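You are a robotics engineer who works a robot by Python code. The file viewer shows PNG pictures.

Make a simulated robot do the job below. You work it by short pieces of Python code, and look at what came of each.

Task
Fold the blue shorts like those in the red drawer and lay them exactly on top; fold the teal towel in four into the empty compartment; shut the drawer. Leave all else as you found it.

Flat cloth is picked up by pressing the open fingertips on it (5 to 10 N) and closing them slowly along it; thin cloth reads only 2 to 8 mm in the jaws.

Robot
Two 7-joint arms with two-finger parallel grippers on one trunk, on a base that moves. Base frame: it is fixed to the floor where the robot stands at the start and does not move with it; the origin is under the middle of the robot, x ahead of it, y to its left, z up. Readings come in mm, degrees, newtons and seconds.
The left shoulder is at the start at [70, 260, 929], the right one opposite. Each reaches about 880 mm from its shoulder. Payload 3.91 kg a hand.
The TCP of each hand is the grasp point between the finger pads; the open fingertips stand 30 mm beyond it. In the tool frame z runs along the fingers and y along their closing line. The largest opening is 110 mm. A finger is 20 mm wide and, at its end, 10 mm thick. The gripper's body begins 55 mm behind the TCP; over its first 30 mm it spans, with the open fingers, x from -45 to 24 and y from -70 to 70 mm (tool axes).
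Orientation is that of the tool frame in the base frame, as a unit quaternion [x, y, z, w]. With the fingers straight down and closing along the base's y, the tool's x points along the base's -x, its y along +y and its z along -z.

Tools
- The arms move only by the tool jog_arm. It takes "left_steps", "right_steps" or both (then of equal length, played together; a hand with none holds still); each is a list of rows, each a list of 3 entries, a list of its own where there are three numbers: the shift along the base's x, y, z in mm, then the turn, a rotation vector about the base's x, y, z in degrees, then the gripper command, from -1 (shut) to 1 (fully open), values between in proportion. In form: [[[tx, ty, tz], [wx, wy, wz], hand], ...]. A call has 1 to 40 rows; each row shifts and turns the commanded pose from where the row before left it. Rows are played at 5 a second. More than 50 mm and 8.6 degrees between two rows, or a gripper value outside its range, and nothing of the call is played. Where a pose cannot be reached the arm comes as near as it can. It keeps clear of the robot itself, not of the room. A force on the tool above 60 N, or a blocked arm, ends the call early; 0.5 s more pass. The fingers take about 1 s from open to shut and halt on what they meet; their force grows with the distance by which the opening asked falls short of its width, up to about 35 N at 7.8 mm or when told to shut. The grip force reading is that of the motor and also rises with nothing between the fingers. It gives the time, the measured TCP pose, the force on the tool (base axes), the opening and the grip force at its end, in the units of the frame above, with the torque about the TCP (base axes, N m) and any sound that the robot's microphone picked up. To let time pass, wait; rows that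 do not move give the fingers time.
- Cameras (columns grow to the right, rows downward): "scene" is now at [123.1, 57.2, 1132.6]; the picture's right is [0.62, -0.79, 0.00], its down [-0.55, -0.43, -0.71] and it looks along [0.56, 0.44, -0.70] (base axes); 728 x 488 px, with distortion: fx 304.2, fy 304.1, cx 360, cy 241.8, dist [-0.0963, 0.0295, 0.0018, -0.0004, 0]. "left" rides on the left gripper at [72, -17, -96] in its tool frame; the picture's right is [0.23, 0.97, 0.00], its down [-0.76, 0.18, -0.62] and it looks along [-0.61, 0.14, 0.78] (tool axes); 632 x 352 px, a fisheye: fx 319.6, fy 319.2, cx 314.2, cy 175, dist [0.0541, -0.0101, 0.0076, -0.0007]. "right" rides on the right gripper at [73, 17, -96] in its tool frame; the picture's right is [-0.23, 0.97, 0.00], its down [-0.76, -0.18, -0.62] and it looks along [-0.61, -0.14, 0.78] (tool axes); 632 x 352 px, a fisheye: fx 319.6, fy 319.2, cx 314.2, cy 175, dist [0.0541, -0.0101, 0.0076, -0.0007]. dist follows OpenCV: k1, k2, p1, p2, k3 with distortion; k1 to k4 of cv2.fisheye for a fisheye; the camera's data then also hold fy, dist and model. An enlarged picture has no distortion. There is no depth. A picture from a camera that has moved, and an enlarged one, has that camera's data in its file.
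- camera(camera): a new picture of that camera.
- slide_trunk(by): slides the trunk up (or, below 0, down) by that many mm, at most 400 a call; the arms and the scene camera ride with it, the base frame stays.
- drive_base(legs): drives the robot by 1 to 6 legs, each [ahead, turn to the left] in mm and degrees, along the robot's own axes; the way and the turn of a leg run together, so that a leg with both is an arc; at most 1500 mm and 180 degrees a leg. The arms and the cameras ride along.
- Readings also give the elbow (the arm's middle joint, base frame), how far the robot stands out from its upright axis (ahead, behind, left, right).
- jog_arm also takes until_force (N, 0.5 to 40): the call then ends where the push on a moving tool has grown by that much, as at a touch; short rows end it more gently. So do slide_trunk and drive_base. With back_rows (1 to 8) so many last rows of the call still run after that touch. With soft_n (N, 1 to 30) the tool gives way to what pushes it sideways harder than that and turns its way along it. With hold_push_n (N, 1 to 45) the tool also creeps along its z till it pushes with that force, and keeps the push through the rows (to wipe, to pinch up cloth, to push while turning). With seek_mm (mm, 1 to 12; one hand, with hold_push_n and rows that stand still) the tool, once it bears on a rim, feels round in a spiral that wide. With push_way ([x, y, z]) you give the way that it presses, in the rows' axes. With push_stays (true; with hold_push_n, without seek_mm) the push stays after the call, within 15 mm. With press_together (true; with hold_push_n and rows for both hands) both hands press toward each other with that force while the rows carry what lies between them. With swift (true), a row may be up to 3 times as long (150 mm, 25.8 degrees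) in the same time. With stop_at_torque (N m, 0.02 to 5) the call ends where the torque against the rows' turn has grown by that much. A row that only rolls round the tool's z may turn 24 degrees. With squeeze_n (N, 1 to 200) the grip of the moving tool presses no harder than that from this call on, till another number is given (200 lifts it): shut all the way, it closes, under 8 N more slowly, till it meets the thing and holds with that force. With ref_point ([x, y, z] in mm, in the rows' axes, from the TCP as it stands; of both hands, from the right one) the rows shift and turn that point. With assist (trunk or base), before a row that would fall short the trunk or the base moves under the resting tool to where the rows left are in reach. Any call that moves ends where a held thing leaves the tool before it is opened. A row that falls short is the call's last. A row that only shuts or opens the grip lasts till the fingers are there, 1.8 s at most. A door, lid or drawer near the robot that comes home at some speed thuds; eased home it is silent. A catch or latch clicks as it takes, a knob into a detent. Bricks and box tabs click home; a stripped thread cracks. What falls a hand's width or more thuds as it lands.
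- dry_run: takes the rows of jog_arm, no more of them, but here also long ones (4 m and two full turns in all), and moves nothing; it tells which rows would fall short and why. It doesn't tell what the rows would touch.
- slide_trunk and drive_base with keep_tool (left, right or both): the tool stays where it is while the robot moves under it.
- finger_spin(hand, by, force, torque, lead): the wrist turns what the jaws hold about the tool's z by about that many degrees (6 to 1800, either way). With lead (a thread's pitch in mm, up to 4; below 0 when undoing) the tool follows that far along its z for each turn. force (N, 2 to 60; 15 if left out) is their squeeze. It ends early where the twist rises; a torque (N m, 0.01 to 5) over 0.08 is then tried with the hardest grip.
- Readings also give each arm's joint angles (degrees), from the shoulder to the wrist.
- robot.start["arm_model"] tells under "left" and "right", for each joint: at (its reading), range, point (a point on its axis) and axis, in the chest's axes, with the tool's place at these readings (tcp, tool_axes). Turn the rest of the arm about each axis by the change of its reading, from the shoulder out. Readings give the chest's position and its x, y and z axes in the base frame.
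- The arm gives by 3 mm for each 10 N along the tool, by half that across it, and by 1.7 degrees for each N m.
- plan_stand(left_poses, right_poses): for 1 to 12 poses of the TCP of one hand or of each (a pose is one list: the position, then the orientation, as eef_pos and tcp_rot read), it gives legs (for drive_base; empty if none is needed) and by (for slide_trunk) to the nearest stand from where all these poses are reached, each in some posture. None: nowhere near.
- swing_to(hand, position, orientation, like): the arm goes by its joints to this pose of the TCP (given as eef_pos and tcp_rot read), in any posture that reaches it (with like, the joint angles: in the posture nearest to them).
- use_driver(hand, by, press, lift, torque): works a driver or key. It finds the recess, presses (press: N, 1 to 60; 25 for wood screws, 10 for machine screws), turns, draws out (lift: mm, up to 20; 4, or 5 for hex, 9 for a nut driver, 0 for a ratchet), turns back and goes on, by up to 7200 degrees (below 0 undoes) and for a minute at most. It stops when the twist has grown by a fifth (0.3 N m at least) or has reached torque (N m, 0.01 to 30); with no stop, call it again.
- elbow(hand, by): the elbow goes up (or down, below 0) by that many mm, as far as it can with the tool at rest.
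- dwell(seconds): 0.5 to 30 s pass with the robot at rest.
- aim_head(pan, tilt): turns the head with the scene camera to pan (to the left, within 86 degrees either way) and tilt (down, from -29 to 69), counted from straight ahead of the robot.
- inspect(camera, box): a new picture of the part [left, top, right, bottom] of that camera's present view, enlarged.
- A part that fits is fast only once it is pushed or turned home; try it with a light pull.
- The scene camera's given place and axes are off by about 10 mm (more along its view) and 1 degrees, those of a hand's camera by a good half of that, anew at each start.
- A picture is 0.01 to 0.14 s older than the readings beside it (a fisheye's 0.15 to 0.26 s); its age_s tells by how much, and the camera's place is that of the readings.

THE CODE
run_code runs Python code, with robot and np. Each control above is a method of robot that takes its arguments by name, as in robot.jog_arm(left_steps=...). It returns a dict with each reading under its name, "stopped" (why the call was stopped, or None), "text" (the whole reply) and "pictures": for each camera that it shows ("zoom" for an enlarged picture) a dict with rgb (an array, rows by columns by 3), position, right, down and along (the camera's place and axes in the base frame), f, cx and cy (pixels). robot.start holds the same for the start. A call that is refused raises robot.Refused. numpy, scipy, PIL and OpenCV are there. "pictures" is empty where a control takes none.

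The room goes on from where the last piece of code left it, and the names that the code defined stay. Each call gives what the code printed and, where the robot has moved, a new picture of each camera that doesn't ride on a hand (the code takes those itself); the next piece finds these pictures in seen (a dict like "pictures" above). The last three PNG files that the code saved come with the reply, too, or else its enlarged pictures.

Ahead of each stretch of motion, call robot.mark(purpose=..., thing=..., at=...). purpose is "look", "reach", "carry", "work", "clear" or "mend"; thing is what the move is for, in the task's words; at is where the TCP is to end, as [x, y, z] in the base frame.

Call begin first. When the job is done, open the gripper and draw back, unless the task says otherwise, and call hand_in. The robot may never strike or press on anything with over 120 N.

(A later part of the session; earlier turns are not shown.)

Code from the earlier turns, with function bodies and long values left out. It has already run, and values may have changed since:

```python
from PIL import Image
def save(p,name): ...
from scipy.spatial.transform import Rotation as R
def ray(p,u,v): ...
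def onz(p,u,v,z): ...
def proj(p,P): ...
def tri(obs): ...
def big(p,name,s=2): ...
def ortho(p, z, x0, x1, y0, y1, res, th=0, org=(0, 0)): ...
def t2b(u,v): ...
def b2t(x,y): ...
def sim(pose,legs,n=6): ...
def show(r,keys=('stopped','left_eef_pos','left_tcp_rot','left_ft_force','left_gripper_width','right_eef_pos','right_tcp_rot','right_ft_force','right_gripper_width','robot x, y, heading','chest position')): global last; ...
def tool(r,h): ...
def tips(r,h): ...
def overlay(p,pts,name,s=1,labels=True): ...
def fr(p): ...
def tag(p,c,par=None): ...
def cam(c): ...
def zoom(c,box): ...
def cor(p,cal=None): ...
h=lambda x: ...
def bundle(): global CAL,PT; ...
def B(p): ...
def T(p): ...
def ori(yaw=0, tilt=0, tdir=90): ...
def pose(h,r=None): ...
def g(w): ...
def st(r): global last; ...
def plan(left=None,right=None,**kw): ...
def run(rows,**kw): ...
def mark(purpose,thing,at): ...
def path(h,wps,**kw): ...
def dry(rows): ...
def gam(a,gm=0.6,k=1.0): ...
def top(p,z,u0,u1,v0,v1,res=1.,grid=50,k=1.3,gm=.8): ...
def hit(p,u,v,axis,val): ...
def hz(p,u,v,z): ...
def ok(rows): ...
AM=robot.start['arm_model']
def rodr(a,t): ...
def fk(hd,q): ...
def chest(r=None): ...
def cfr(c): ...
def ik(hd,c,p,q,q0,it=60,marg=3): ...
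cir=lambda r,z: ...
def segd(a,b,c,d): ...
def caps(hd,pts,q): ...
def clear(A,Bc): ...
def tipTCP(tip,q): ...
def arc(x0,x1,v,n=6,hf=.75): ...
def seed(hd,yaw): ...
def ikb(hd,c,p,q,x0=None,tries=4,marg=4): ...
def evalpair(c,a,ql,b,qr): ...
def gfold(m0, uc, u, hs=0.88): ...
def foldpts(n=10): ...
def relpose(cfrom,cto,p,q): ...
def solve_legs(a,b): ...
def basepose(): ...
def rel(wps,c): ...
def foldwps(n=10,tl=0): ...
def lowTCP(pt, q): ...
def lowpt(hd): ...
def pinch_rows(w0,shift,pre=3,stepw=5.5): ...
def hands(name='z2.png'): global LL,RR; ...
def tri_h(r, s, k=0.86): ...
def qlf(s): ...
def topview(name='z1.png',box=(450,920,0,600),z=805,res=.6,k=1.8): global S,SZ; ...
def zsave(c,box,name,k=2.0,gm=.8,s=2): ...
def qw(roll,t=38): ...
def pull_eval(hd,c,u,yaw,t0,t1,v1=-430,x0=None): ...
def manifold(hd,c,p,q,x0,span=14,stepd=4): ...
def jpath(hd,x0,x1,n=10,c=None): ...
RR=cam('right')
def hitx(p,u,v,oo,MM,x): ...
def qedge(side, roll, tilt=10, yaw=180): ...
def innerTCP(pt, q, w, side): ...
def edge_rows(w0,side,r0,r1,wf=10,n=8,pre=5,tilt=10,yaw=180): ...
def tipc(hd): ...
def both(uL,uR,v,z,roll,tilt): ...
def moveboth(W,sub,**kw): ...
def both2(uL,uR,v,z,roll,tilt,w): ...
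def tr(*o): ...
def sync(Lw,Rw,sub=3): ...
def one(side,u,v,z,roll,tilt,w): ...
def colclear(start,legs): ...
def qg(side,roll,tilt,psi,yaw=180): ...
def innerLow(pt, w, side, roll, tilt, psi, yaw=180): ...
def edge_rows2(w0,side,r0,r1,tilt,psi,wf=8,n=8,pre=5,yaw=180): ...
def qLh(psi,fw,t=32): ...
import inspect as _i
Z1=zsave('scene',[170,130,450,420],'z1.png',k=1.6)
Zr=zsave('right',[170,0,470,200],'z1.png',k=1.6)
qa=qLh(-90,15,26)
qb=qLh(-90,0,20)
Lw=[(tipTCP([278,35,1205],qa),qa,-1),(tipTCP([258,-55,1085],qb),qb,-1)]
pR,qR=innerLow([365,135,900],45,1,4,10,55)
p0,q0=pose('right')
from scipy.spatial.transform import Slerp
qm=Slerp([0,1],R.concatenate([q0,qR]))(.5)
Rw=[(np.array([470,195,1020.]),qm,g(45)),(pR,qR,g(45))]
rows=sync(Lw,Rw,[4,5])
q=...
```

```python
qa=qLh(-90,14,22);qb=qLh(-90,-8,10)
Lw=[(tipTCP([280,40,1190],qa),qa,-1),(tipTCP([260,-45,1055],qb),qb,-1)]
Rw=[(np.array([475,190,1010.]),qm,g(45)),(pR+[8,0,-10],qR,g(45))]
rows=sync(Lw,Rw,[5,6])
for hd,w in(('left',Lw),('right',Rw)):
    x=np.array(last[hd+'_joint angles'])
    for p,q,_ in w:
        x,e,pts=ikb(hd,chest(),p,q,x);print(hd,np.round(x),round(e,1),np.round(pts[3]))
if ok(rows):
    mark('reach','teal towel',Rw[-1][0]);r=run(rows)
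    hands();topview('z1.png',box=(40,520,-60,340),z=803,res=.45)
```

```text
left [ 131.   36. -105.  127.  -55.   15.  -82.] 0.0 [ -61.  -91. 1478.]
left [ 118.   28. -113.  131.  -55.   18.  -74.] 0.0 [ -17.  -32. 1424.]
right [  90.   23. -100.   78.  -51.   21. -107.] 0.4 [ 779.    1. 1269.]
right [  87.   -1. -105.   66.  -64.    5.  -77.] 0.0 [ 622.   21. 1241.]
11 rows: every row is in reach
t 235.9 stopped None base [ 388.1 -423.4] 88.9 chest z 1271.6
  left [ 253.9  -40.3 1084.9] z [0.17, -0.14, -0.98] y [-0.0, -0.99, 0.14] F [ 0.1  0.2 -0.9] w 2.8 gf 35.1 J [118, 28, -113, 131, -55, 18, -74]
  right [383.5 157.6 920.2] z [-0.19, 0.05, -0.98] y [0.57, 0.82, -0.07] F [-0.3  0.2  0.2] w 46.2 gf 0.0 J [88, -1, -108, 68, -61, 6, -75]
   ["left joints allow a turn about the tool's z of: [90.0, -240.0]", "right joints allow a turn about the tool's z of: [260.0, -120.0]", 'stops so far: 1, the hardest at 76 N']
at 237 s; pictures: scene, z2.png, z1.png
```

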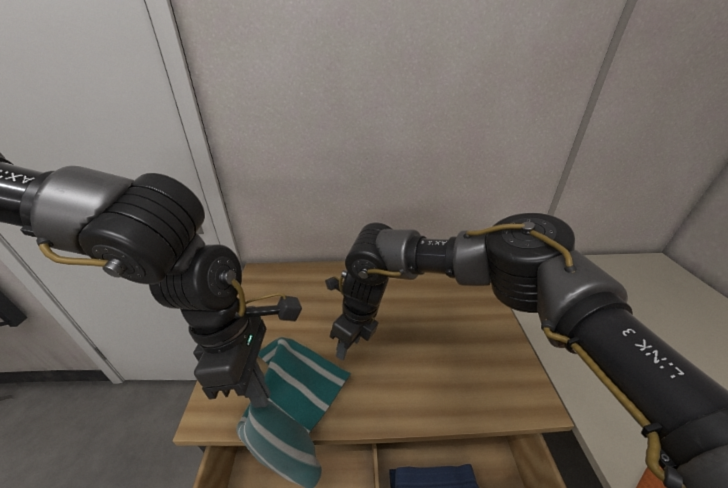

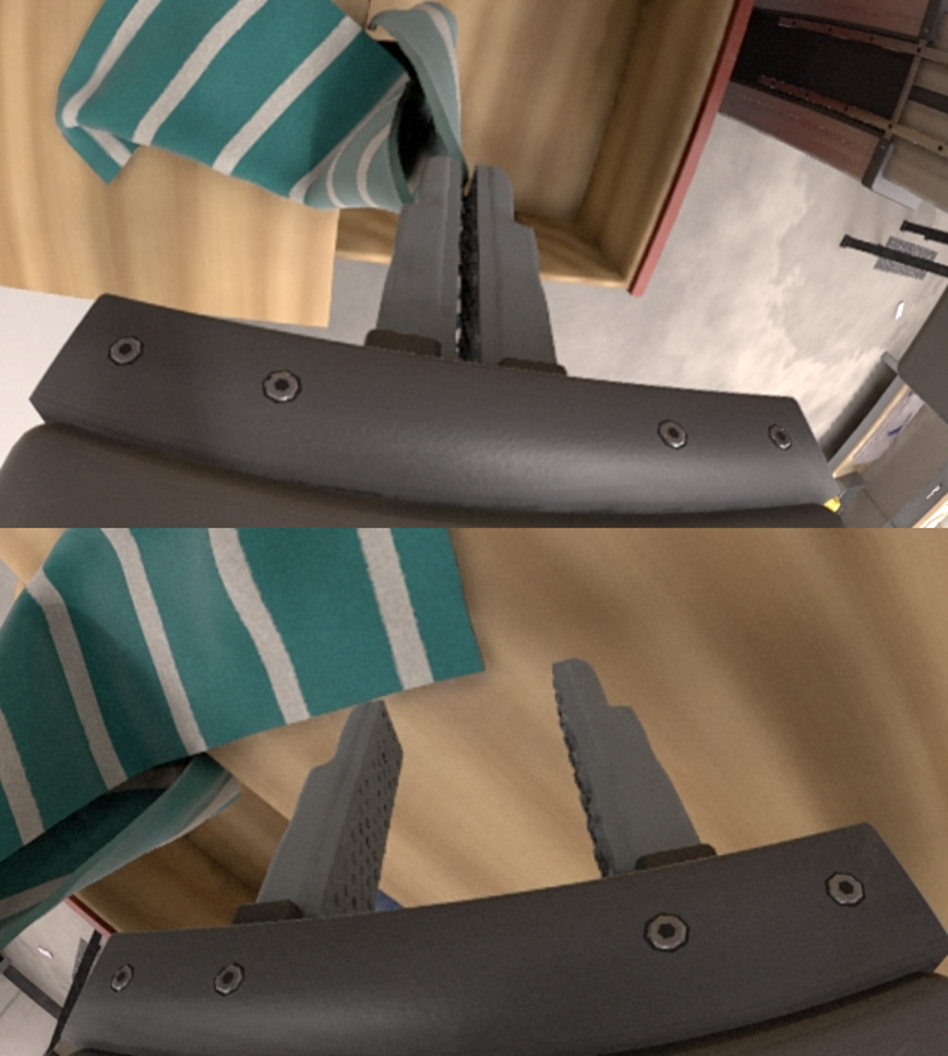

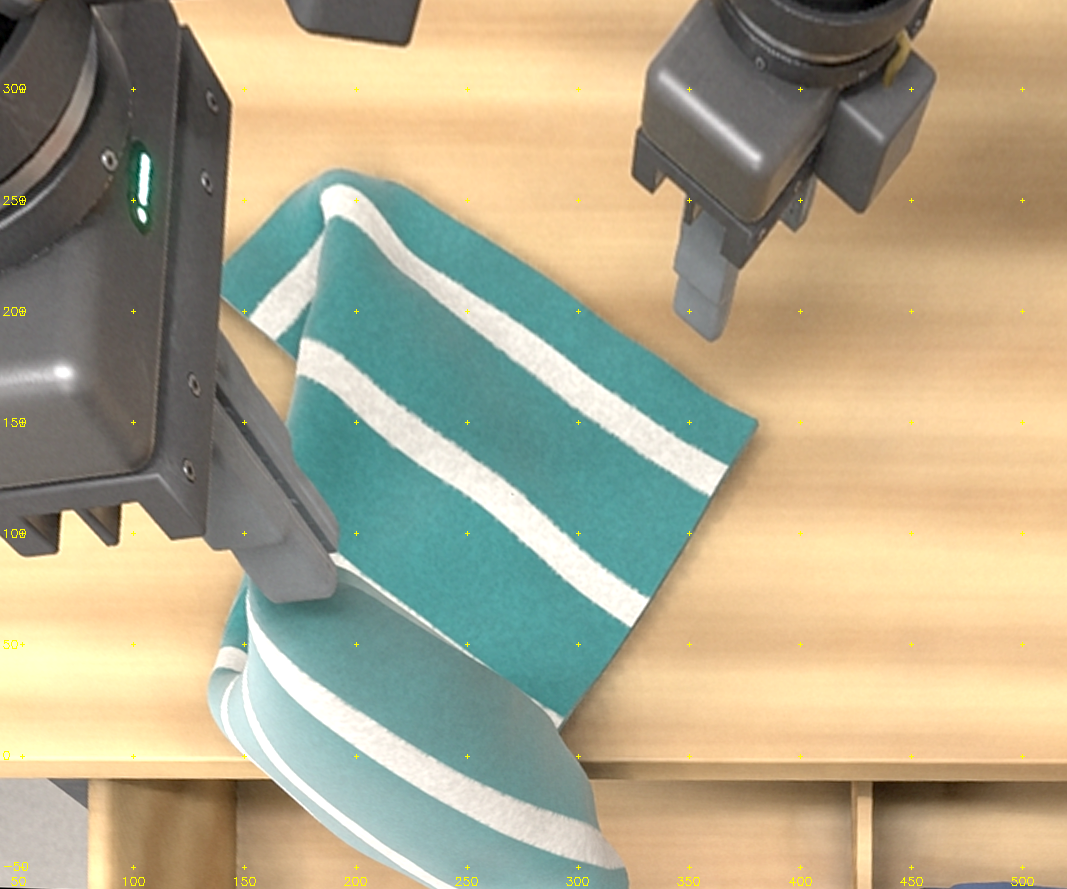

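```python
Za=zsave('scene',[220,380,380,487],'z0.png',k=1.6)
Zb=zsave('left',[200,0,340,110],'z1.png',k=1.8)
Zc=zsave('right',[0,90,220,290],'z2.png',k=2.2)
```

```text
at 237 s; pictures: z0.png, z1.png, z2.png
```

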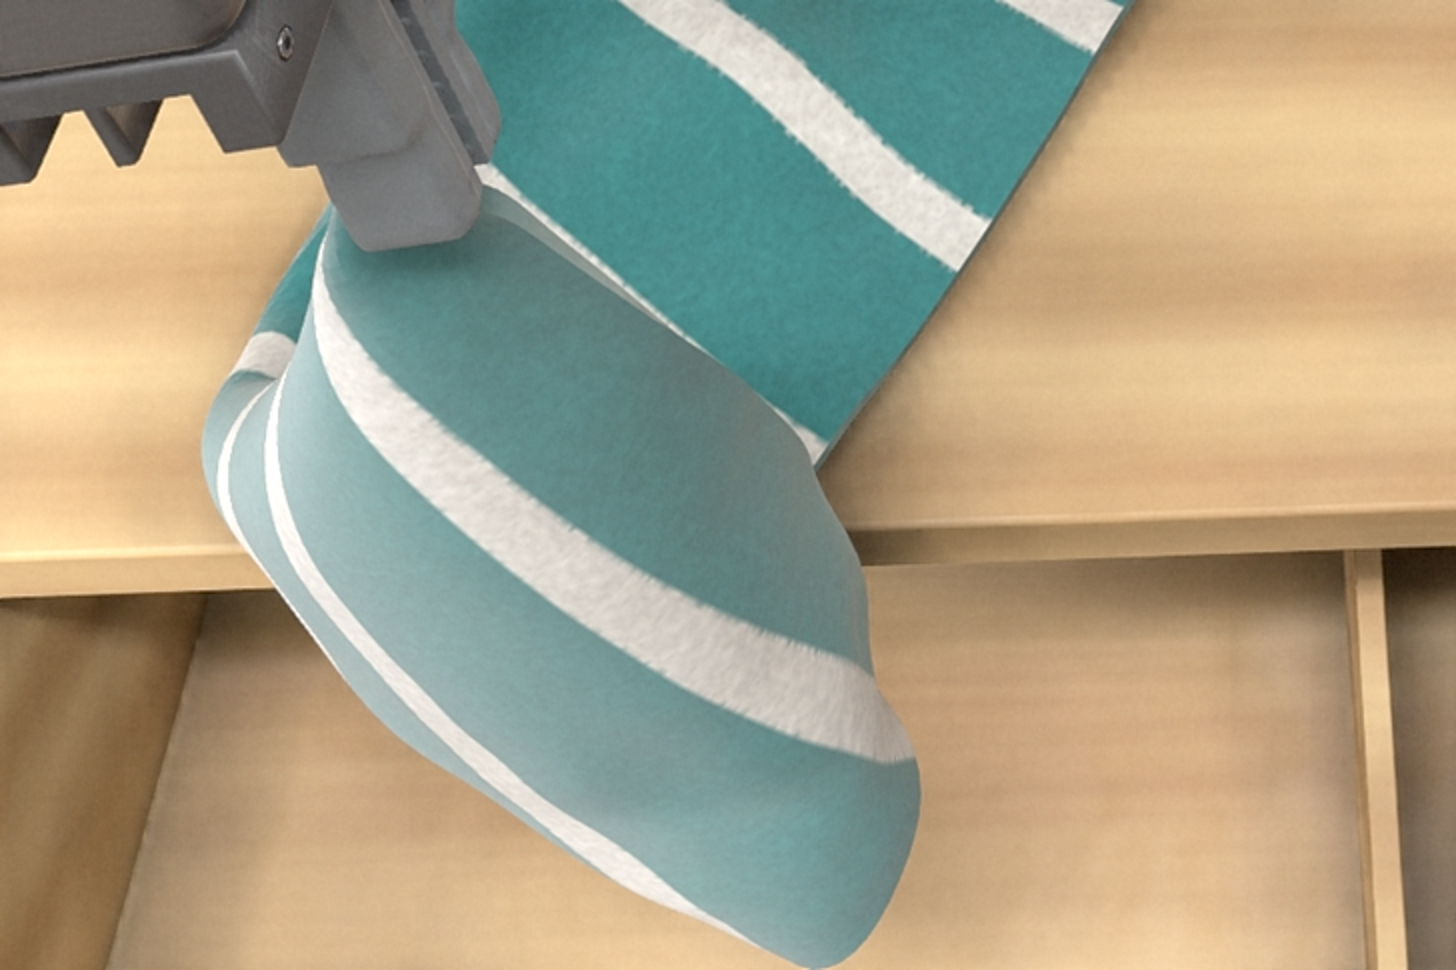

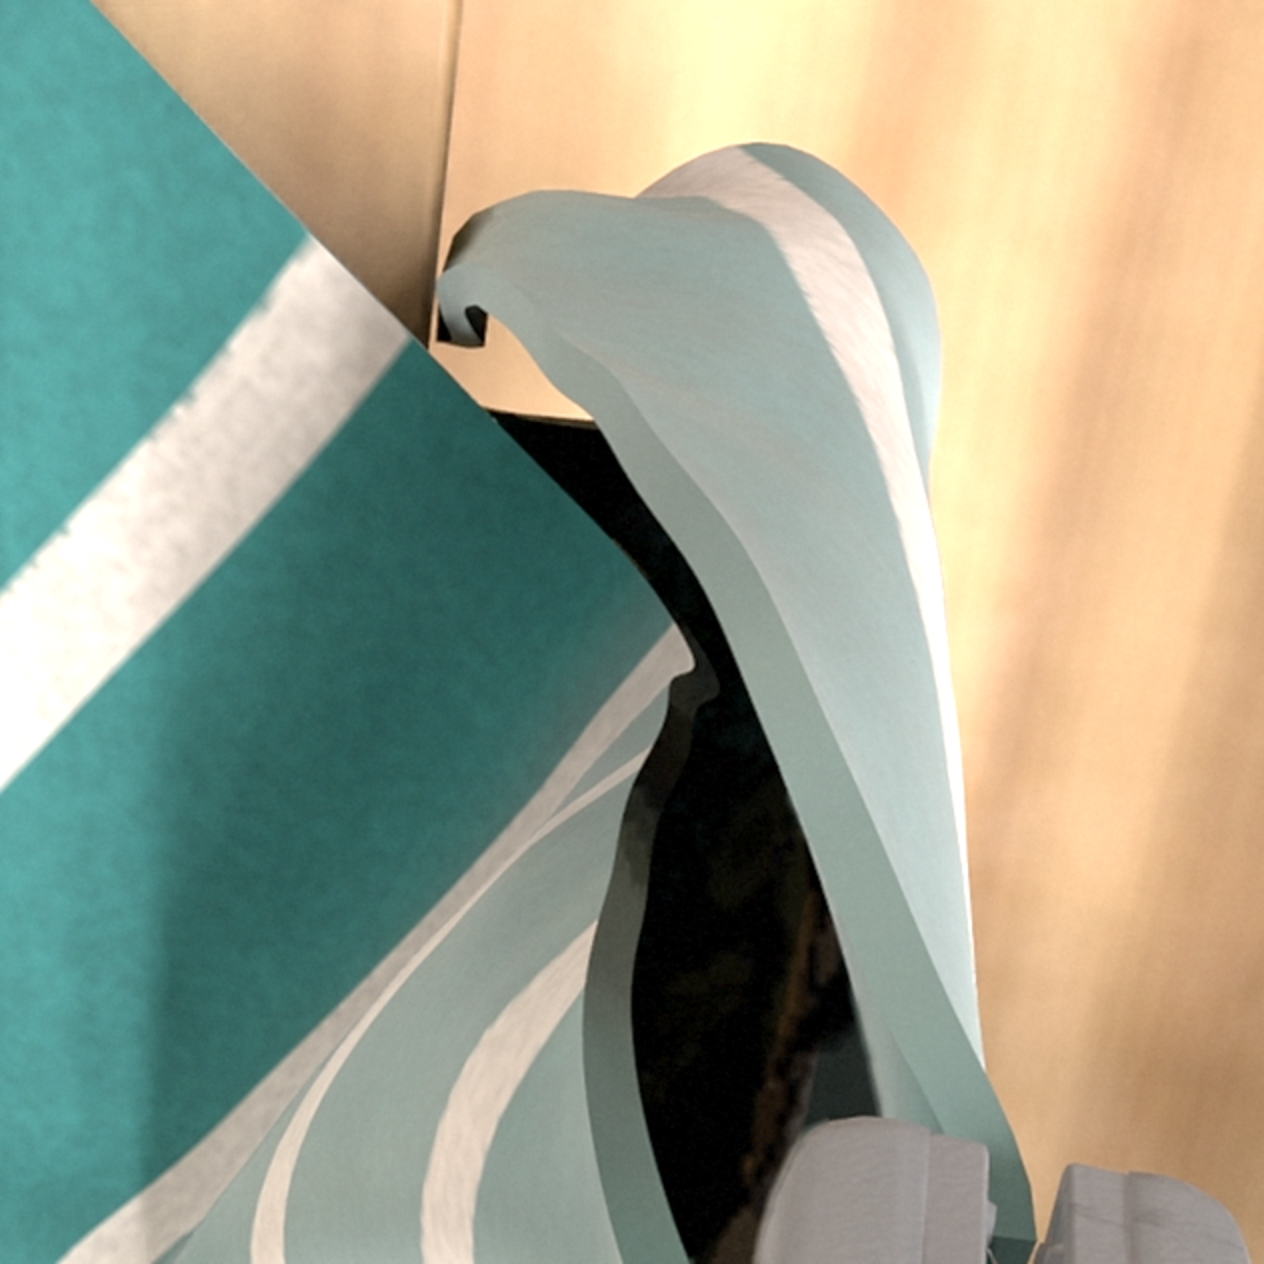

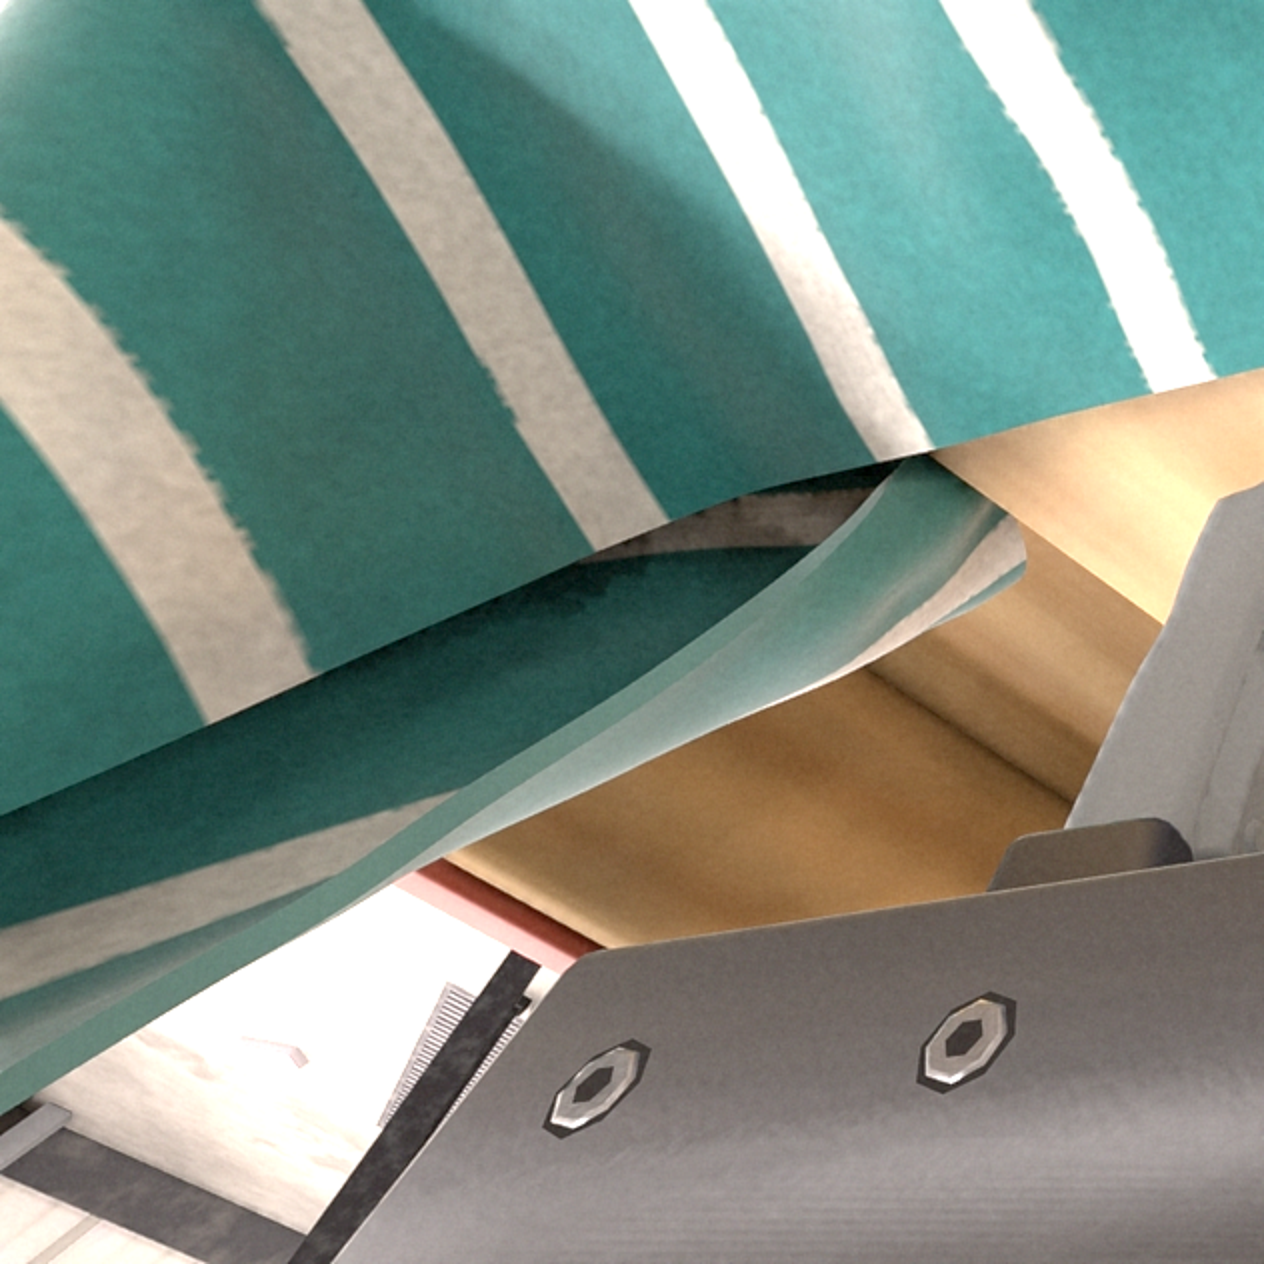

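```python
Zr=zsave('right',[220,0,420,160],'z1.png',k=2.0)
Zl=zsave('left',[270,90,370,200],'z2.png',k=2.2)
Image.fromarray(top(RR,804,260,440,60,240,.2,k=2)).save('z0.png')
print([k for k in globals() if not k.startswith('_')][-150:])
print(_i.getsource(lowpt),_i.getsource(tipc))
```

```text
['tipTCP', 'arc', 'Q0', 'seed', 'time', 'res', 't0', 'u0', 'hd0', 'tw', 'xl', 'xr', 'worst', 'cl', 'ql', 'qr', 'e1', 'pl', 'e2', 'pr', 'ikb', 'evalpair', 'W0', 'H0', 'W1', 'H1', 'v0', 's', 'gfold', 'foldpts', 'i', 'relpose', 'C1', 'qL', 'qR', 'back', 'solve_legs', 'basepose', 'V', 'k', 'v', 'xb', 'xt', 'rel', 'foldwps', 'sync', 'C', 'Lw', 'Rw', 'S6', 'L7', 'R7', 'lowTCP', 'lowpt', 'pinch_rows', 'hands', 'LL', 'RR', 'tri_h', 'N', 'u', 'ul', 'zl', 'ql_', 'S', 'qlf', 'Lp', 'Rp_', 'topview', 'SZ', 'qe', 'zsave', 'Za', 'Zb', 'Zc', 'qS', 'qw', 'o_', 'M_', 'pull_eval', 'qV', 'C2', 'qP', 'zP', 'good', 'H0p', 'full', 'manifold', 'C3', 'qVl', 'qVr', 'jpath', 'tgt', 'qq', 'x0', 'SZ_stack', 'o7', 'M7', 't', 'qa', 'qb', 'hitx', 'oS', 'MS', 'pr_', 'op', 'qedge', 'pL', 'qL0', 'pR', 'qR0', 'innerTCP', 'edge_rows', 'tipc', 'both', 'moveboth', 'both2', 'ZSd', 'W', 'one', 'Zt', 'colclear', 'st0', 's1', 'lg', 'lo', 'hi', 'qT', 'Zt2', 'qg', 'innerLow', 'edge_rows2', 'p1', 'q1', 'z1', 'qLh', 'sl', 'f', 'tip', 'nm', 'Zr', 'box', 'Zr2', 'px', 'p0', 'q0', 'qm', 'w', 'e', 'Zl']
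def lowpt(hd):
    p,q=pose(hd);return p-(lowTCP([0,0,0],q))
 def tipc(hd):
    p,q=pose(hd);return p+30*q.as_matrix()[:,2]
at 237 s; pictures: z1.png, z2.png, z0.png
```

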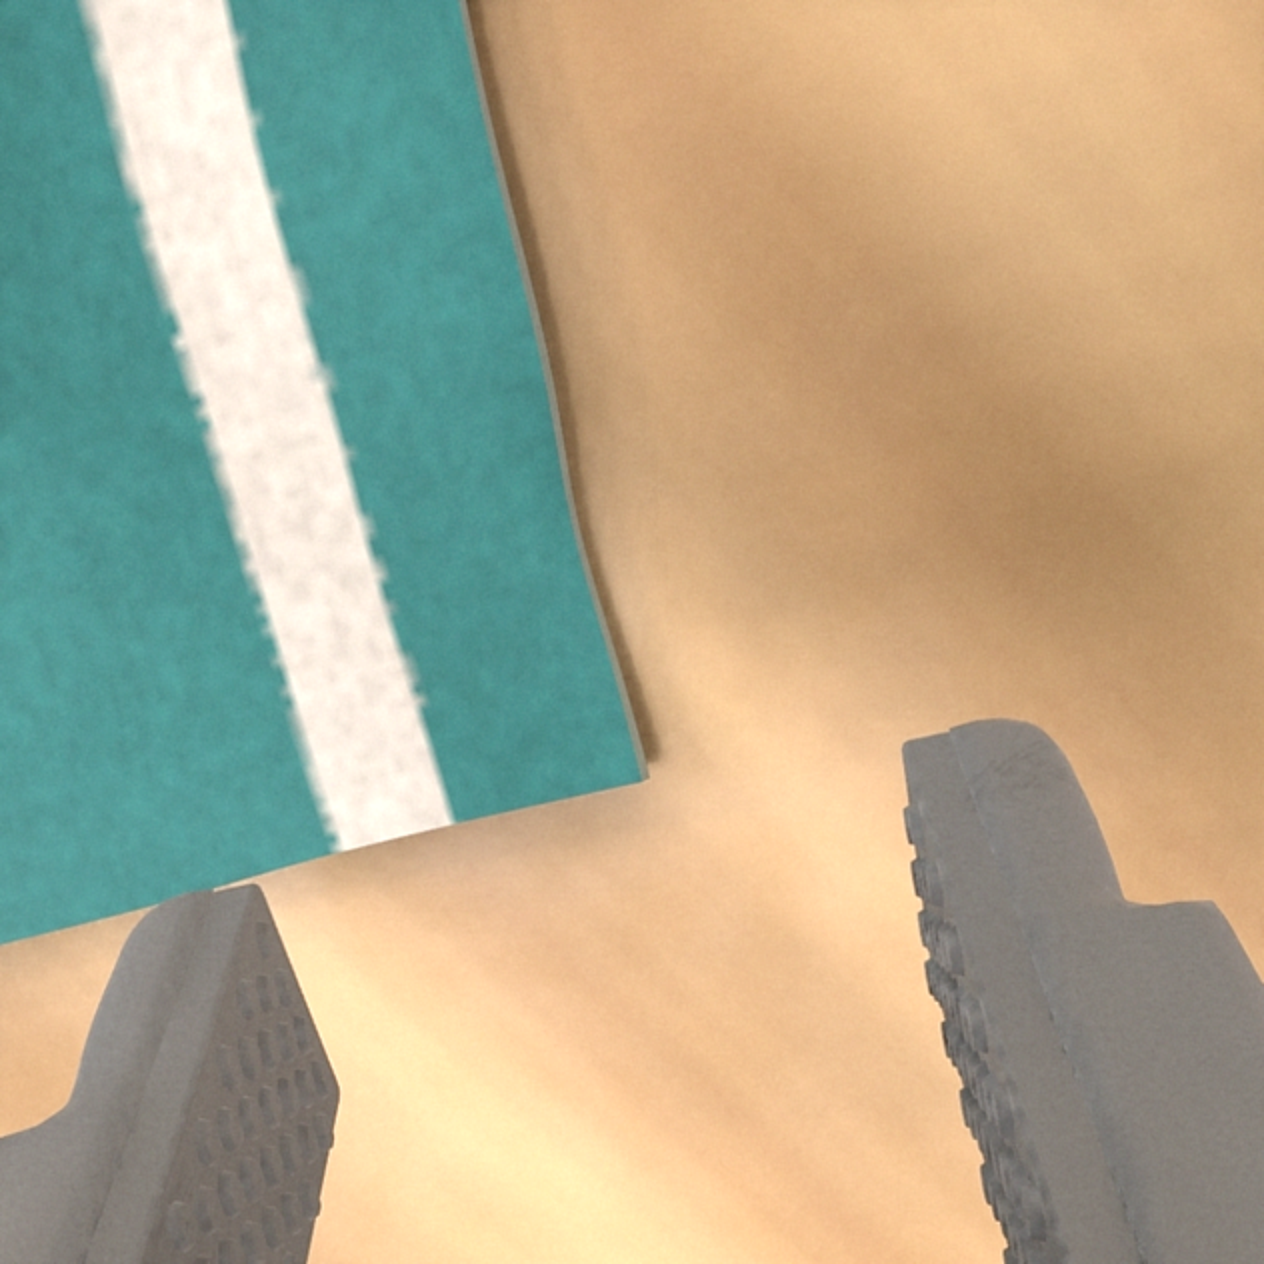

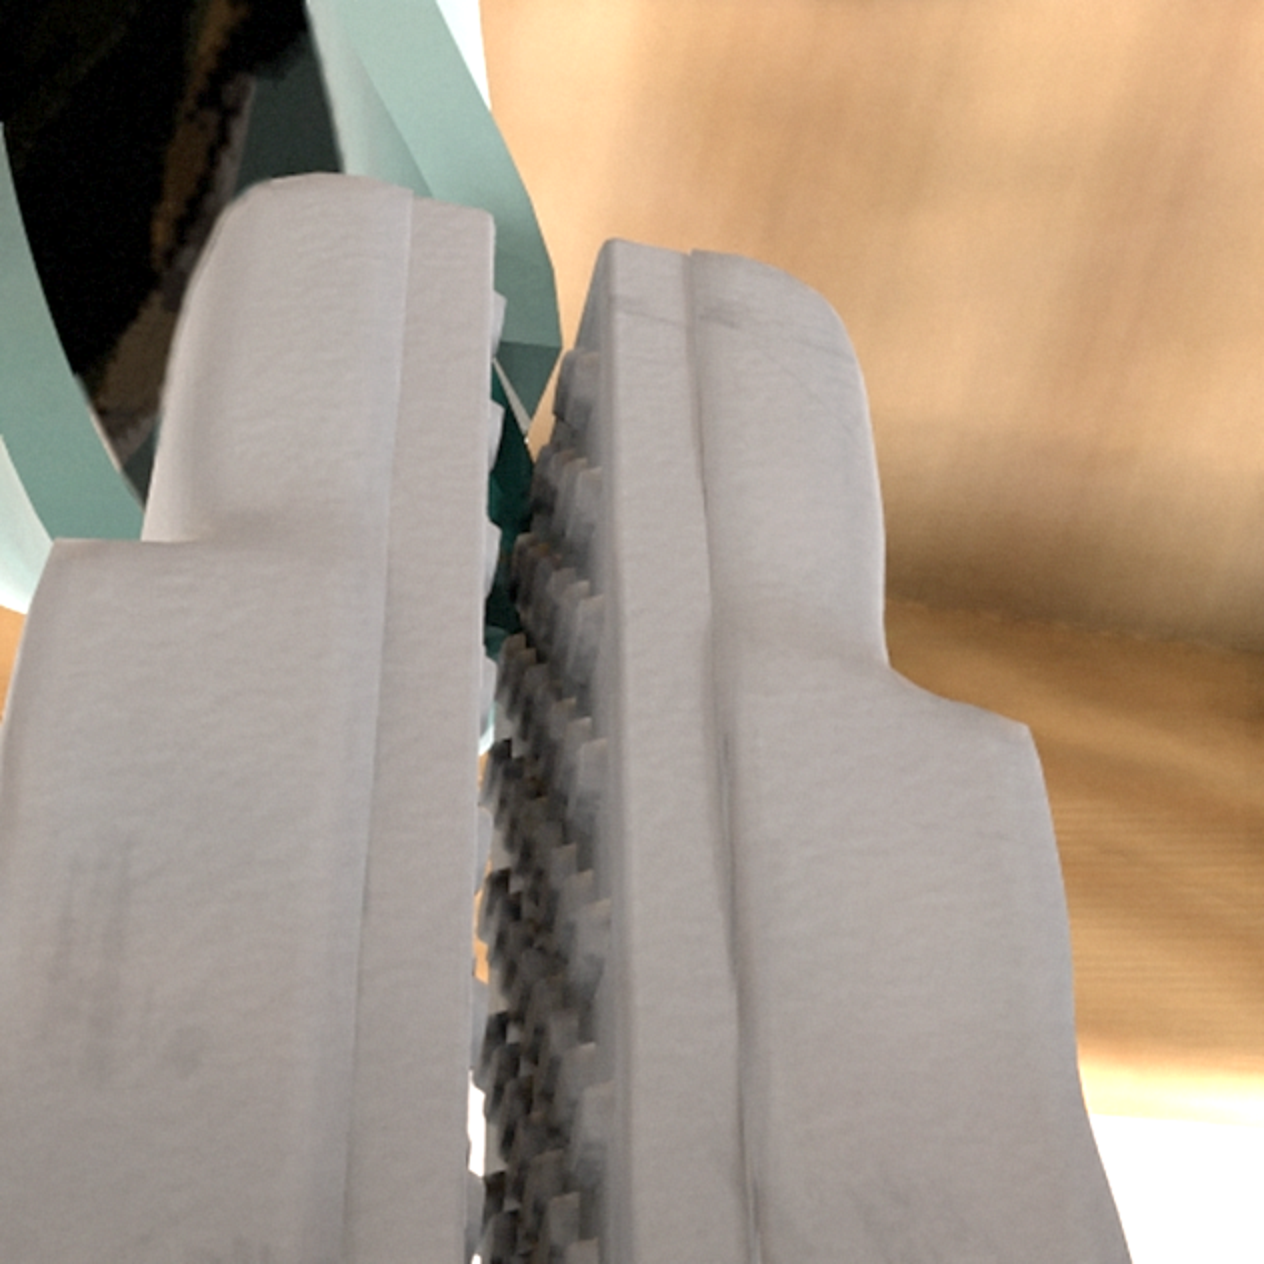

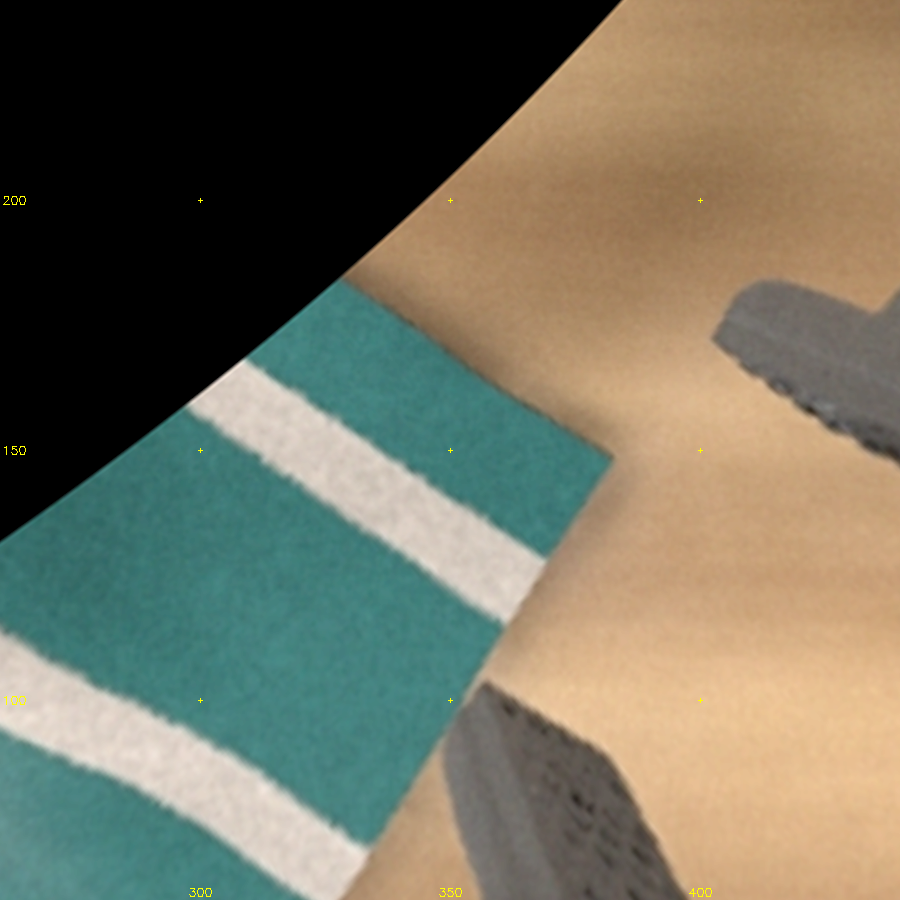

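```python
psiB=56.6;e1=np.array([-np.sin(np.radians(psiB)),np.cos(np.radians(psiB)),0]);e2=np.array([-e1[1],e1[0],0])
ptB=np.array([382,149,806.])+7*e1+22*e2;print(e1,e2,ptB)
pR,qR=innerLow(ptB,44,1,4,10,psiB)
rows=sync(None,[(pR+[0,0,25],qR,g(44)),(pR,qR,g(44))],[3,2])
mark('reach','teal towel',pR)
r=run(rows)
if not r['stopped']:
    r=run({'right_steps':edge_rows2(44,1,4,10,10,psiB,pre=4)},hold_push_n=7,push_way=[0,0,-1])
    print(lowpt('right'))
    Zr=zsave('right',[220,20,420,220],'z1.png',k=2.0)
    topview('z0.png',box=(40,520,-60,340),z=803,res=.45)
```

```text
[-0.8  0.6  0. ] [-0.6 -0.8  0. ] [364.  134.5 806. ]
t 238.3 stopped None base [ 388.1 -423.4] 88.9 chest z 1271.6
  left [ 253.9  -40.2 1084.9] z [0.17, -0.14, -0.98] y [-0.0, -0.99, 0.14] F [ 0.2  0.  -1. ] w 2.8 gf 35.0 J [118, 28, -113, 131, -55, 18, -74]
  right [372.6 157.3 835.3] z [-0.18, 0.04, -0.98] y [0.55, 0.83, -0.07] F [-0.3  0.1  0.4] w 43.2 gf 0.0 J [80, -6, -114, 55, -55, 7, -82]
   ["right joints allow a turn about the tool's z of: [320.0, -110.0]", 'stops so far: 1, the hardest at 76 N']
t 241.1 stopped None base [ 388.1 -423.4] 88.9 chest z 1271.6
  left [ 254.   -40.4 1085. ] z [0.17, -0.14, -0.98] y [-0.0, -0.99, 0.14] F [ 0.2  0.1 -1. ] w 2.8 gf 34.4 J [118, 28, -113, 131, -55, 18, -74]
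  right [365.5 145.9 833.2] z [-0.24, -0.05, -0.97] y [0.54, 0.82, -0.18] F [0.3 1.6 6.6] w 7.6 gf 9.7 J [78, -6, -113, 53, -55, 12, -83]
   ["right joints allow a turn about the tool's z of: [320.0, -110.0]", 'stops so far: 1, the hardest at 76 N']
[366.3 138.8 802.4]
at 241 s; pictures: scene, z1.png, z0.png
```

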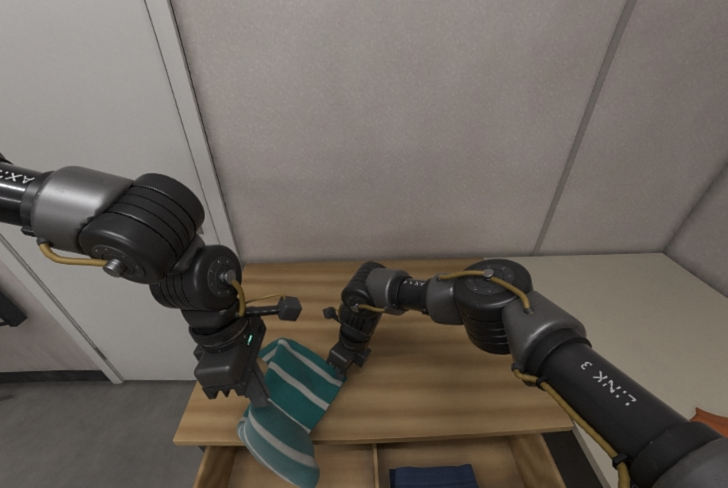

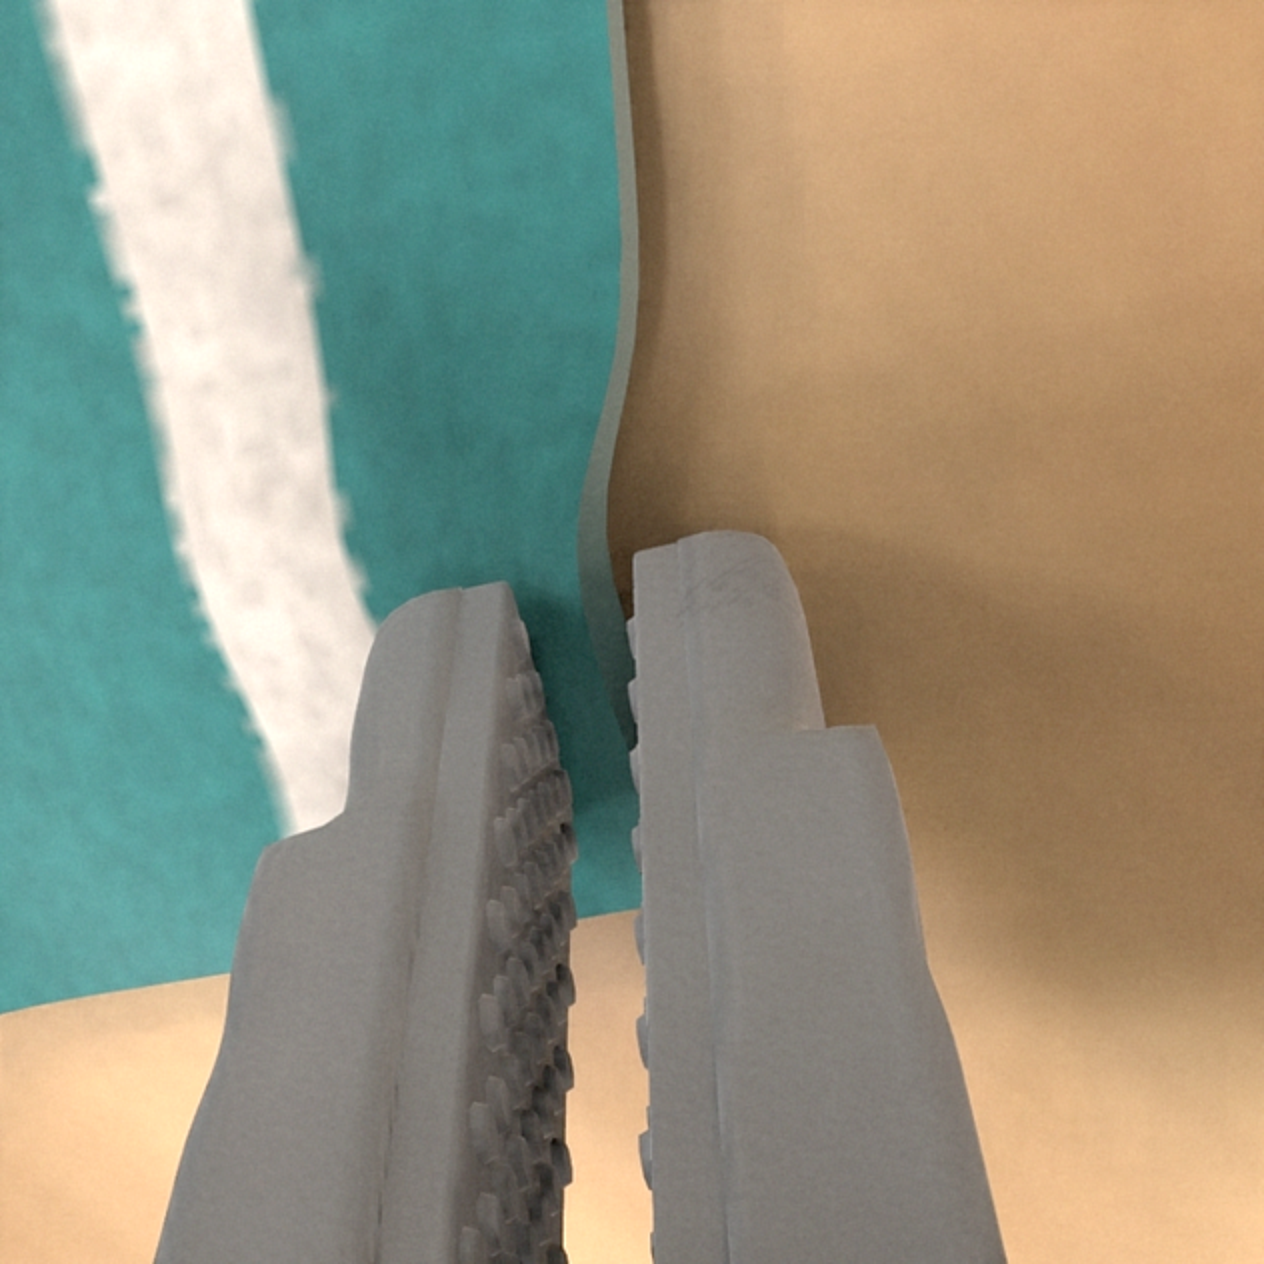

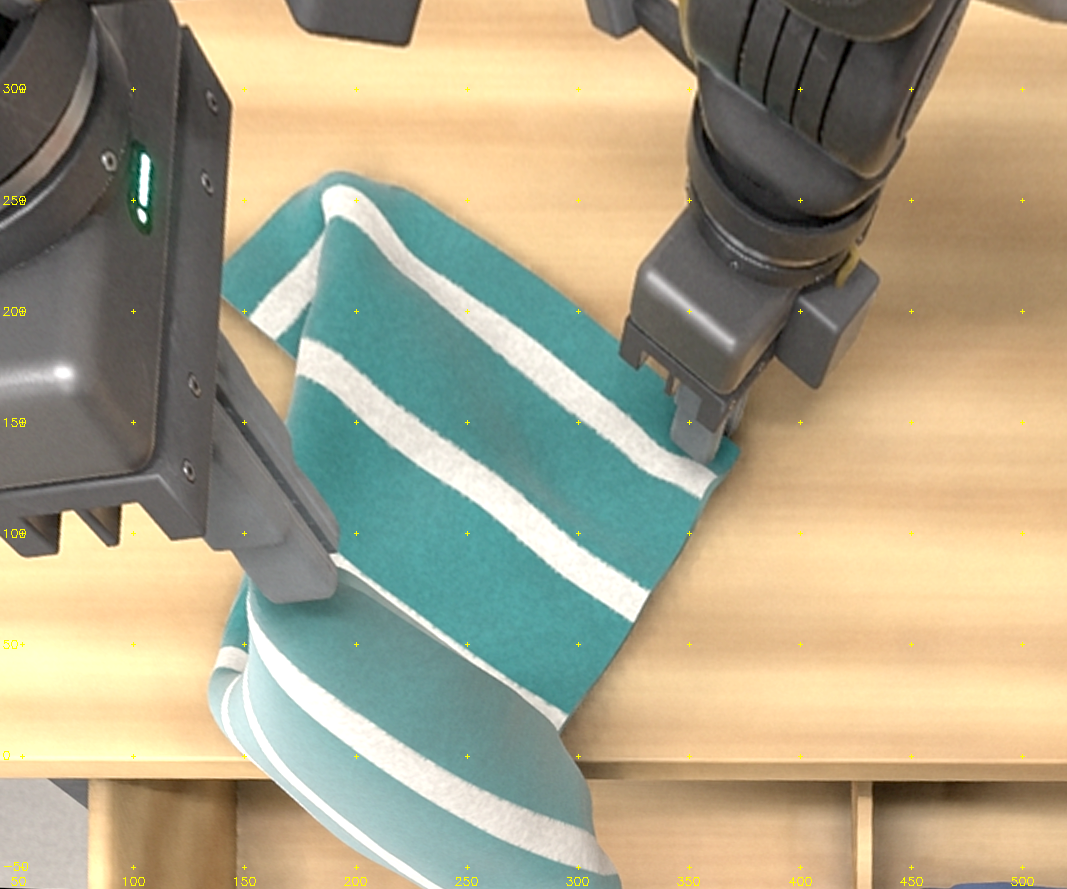

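```python
r=run({'right_steps':[[[0,0,0],[0,0,0],-1]]})
Zr=zsave('right',[260,80,380,200],'z1.png',k=2.0)
Za=zsave('scene',[315,345,365,390],'z0.png',k=1.8)
```

```text
t 241.4 stopped None base [ 388.1 -423.4] 88.9 chest z 1271.6
  left [ 253.8  -40.5 1085. ] z [0.17, -0.14, -0.98] y [-0.0, -0.99, 0.14] F [-0.   0.2 -1. ] w 2.8 gf 35.2 J [118, 28, -113, 131, -55, 18, -74]
  right [365.6 146.  833.2] z [-0.24, -0.05, -0.97] y [0.55, 0.82, -0.18] F [0.5 1.6 6.1] w 7.4 gf 8.6 J [78, -6, -113, 53, -55, 12, -83]
   ["right joints allow a turn about the tool's z of: [320.0, -110.0]", 'stops so far: 1, the hardest at 76 N']
at 241 s; pictures: scene, z1.png, z0.png
```

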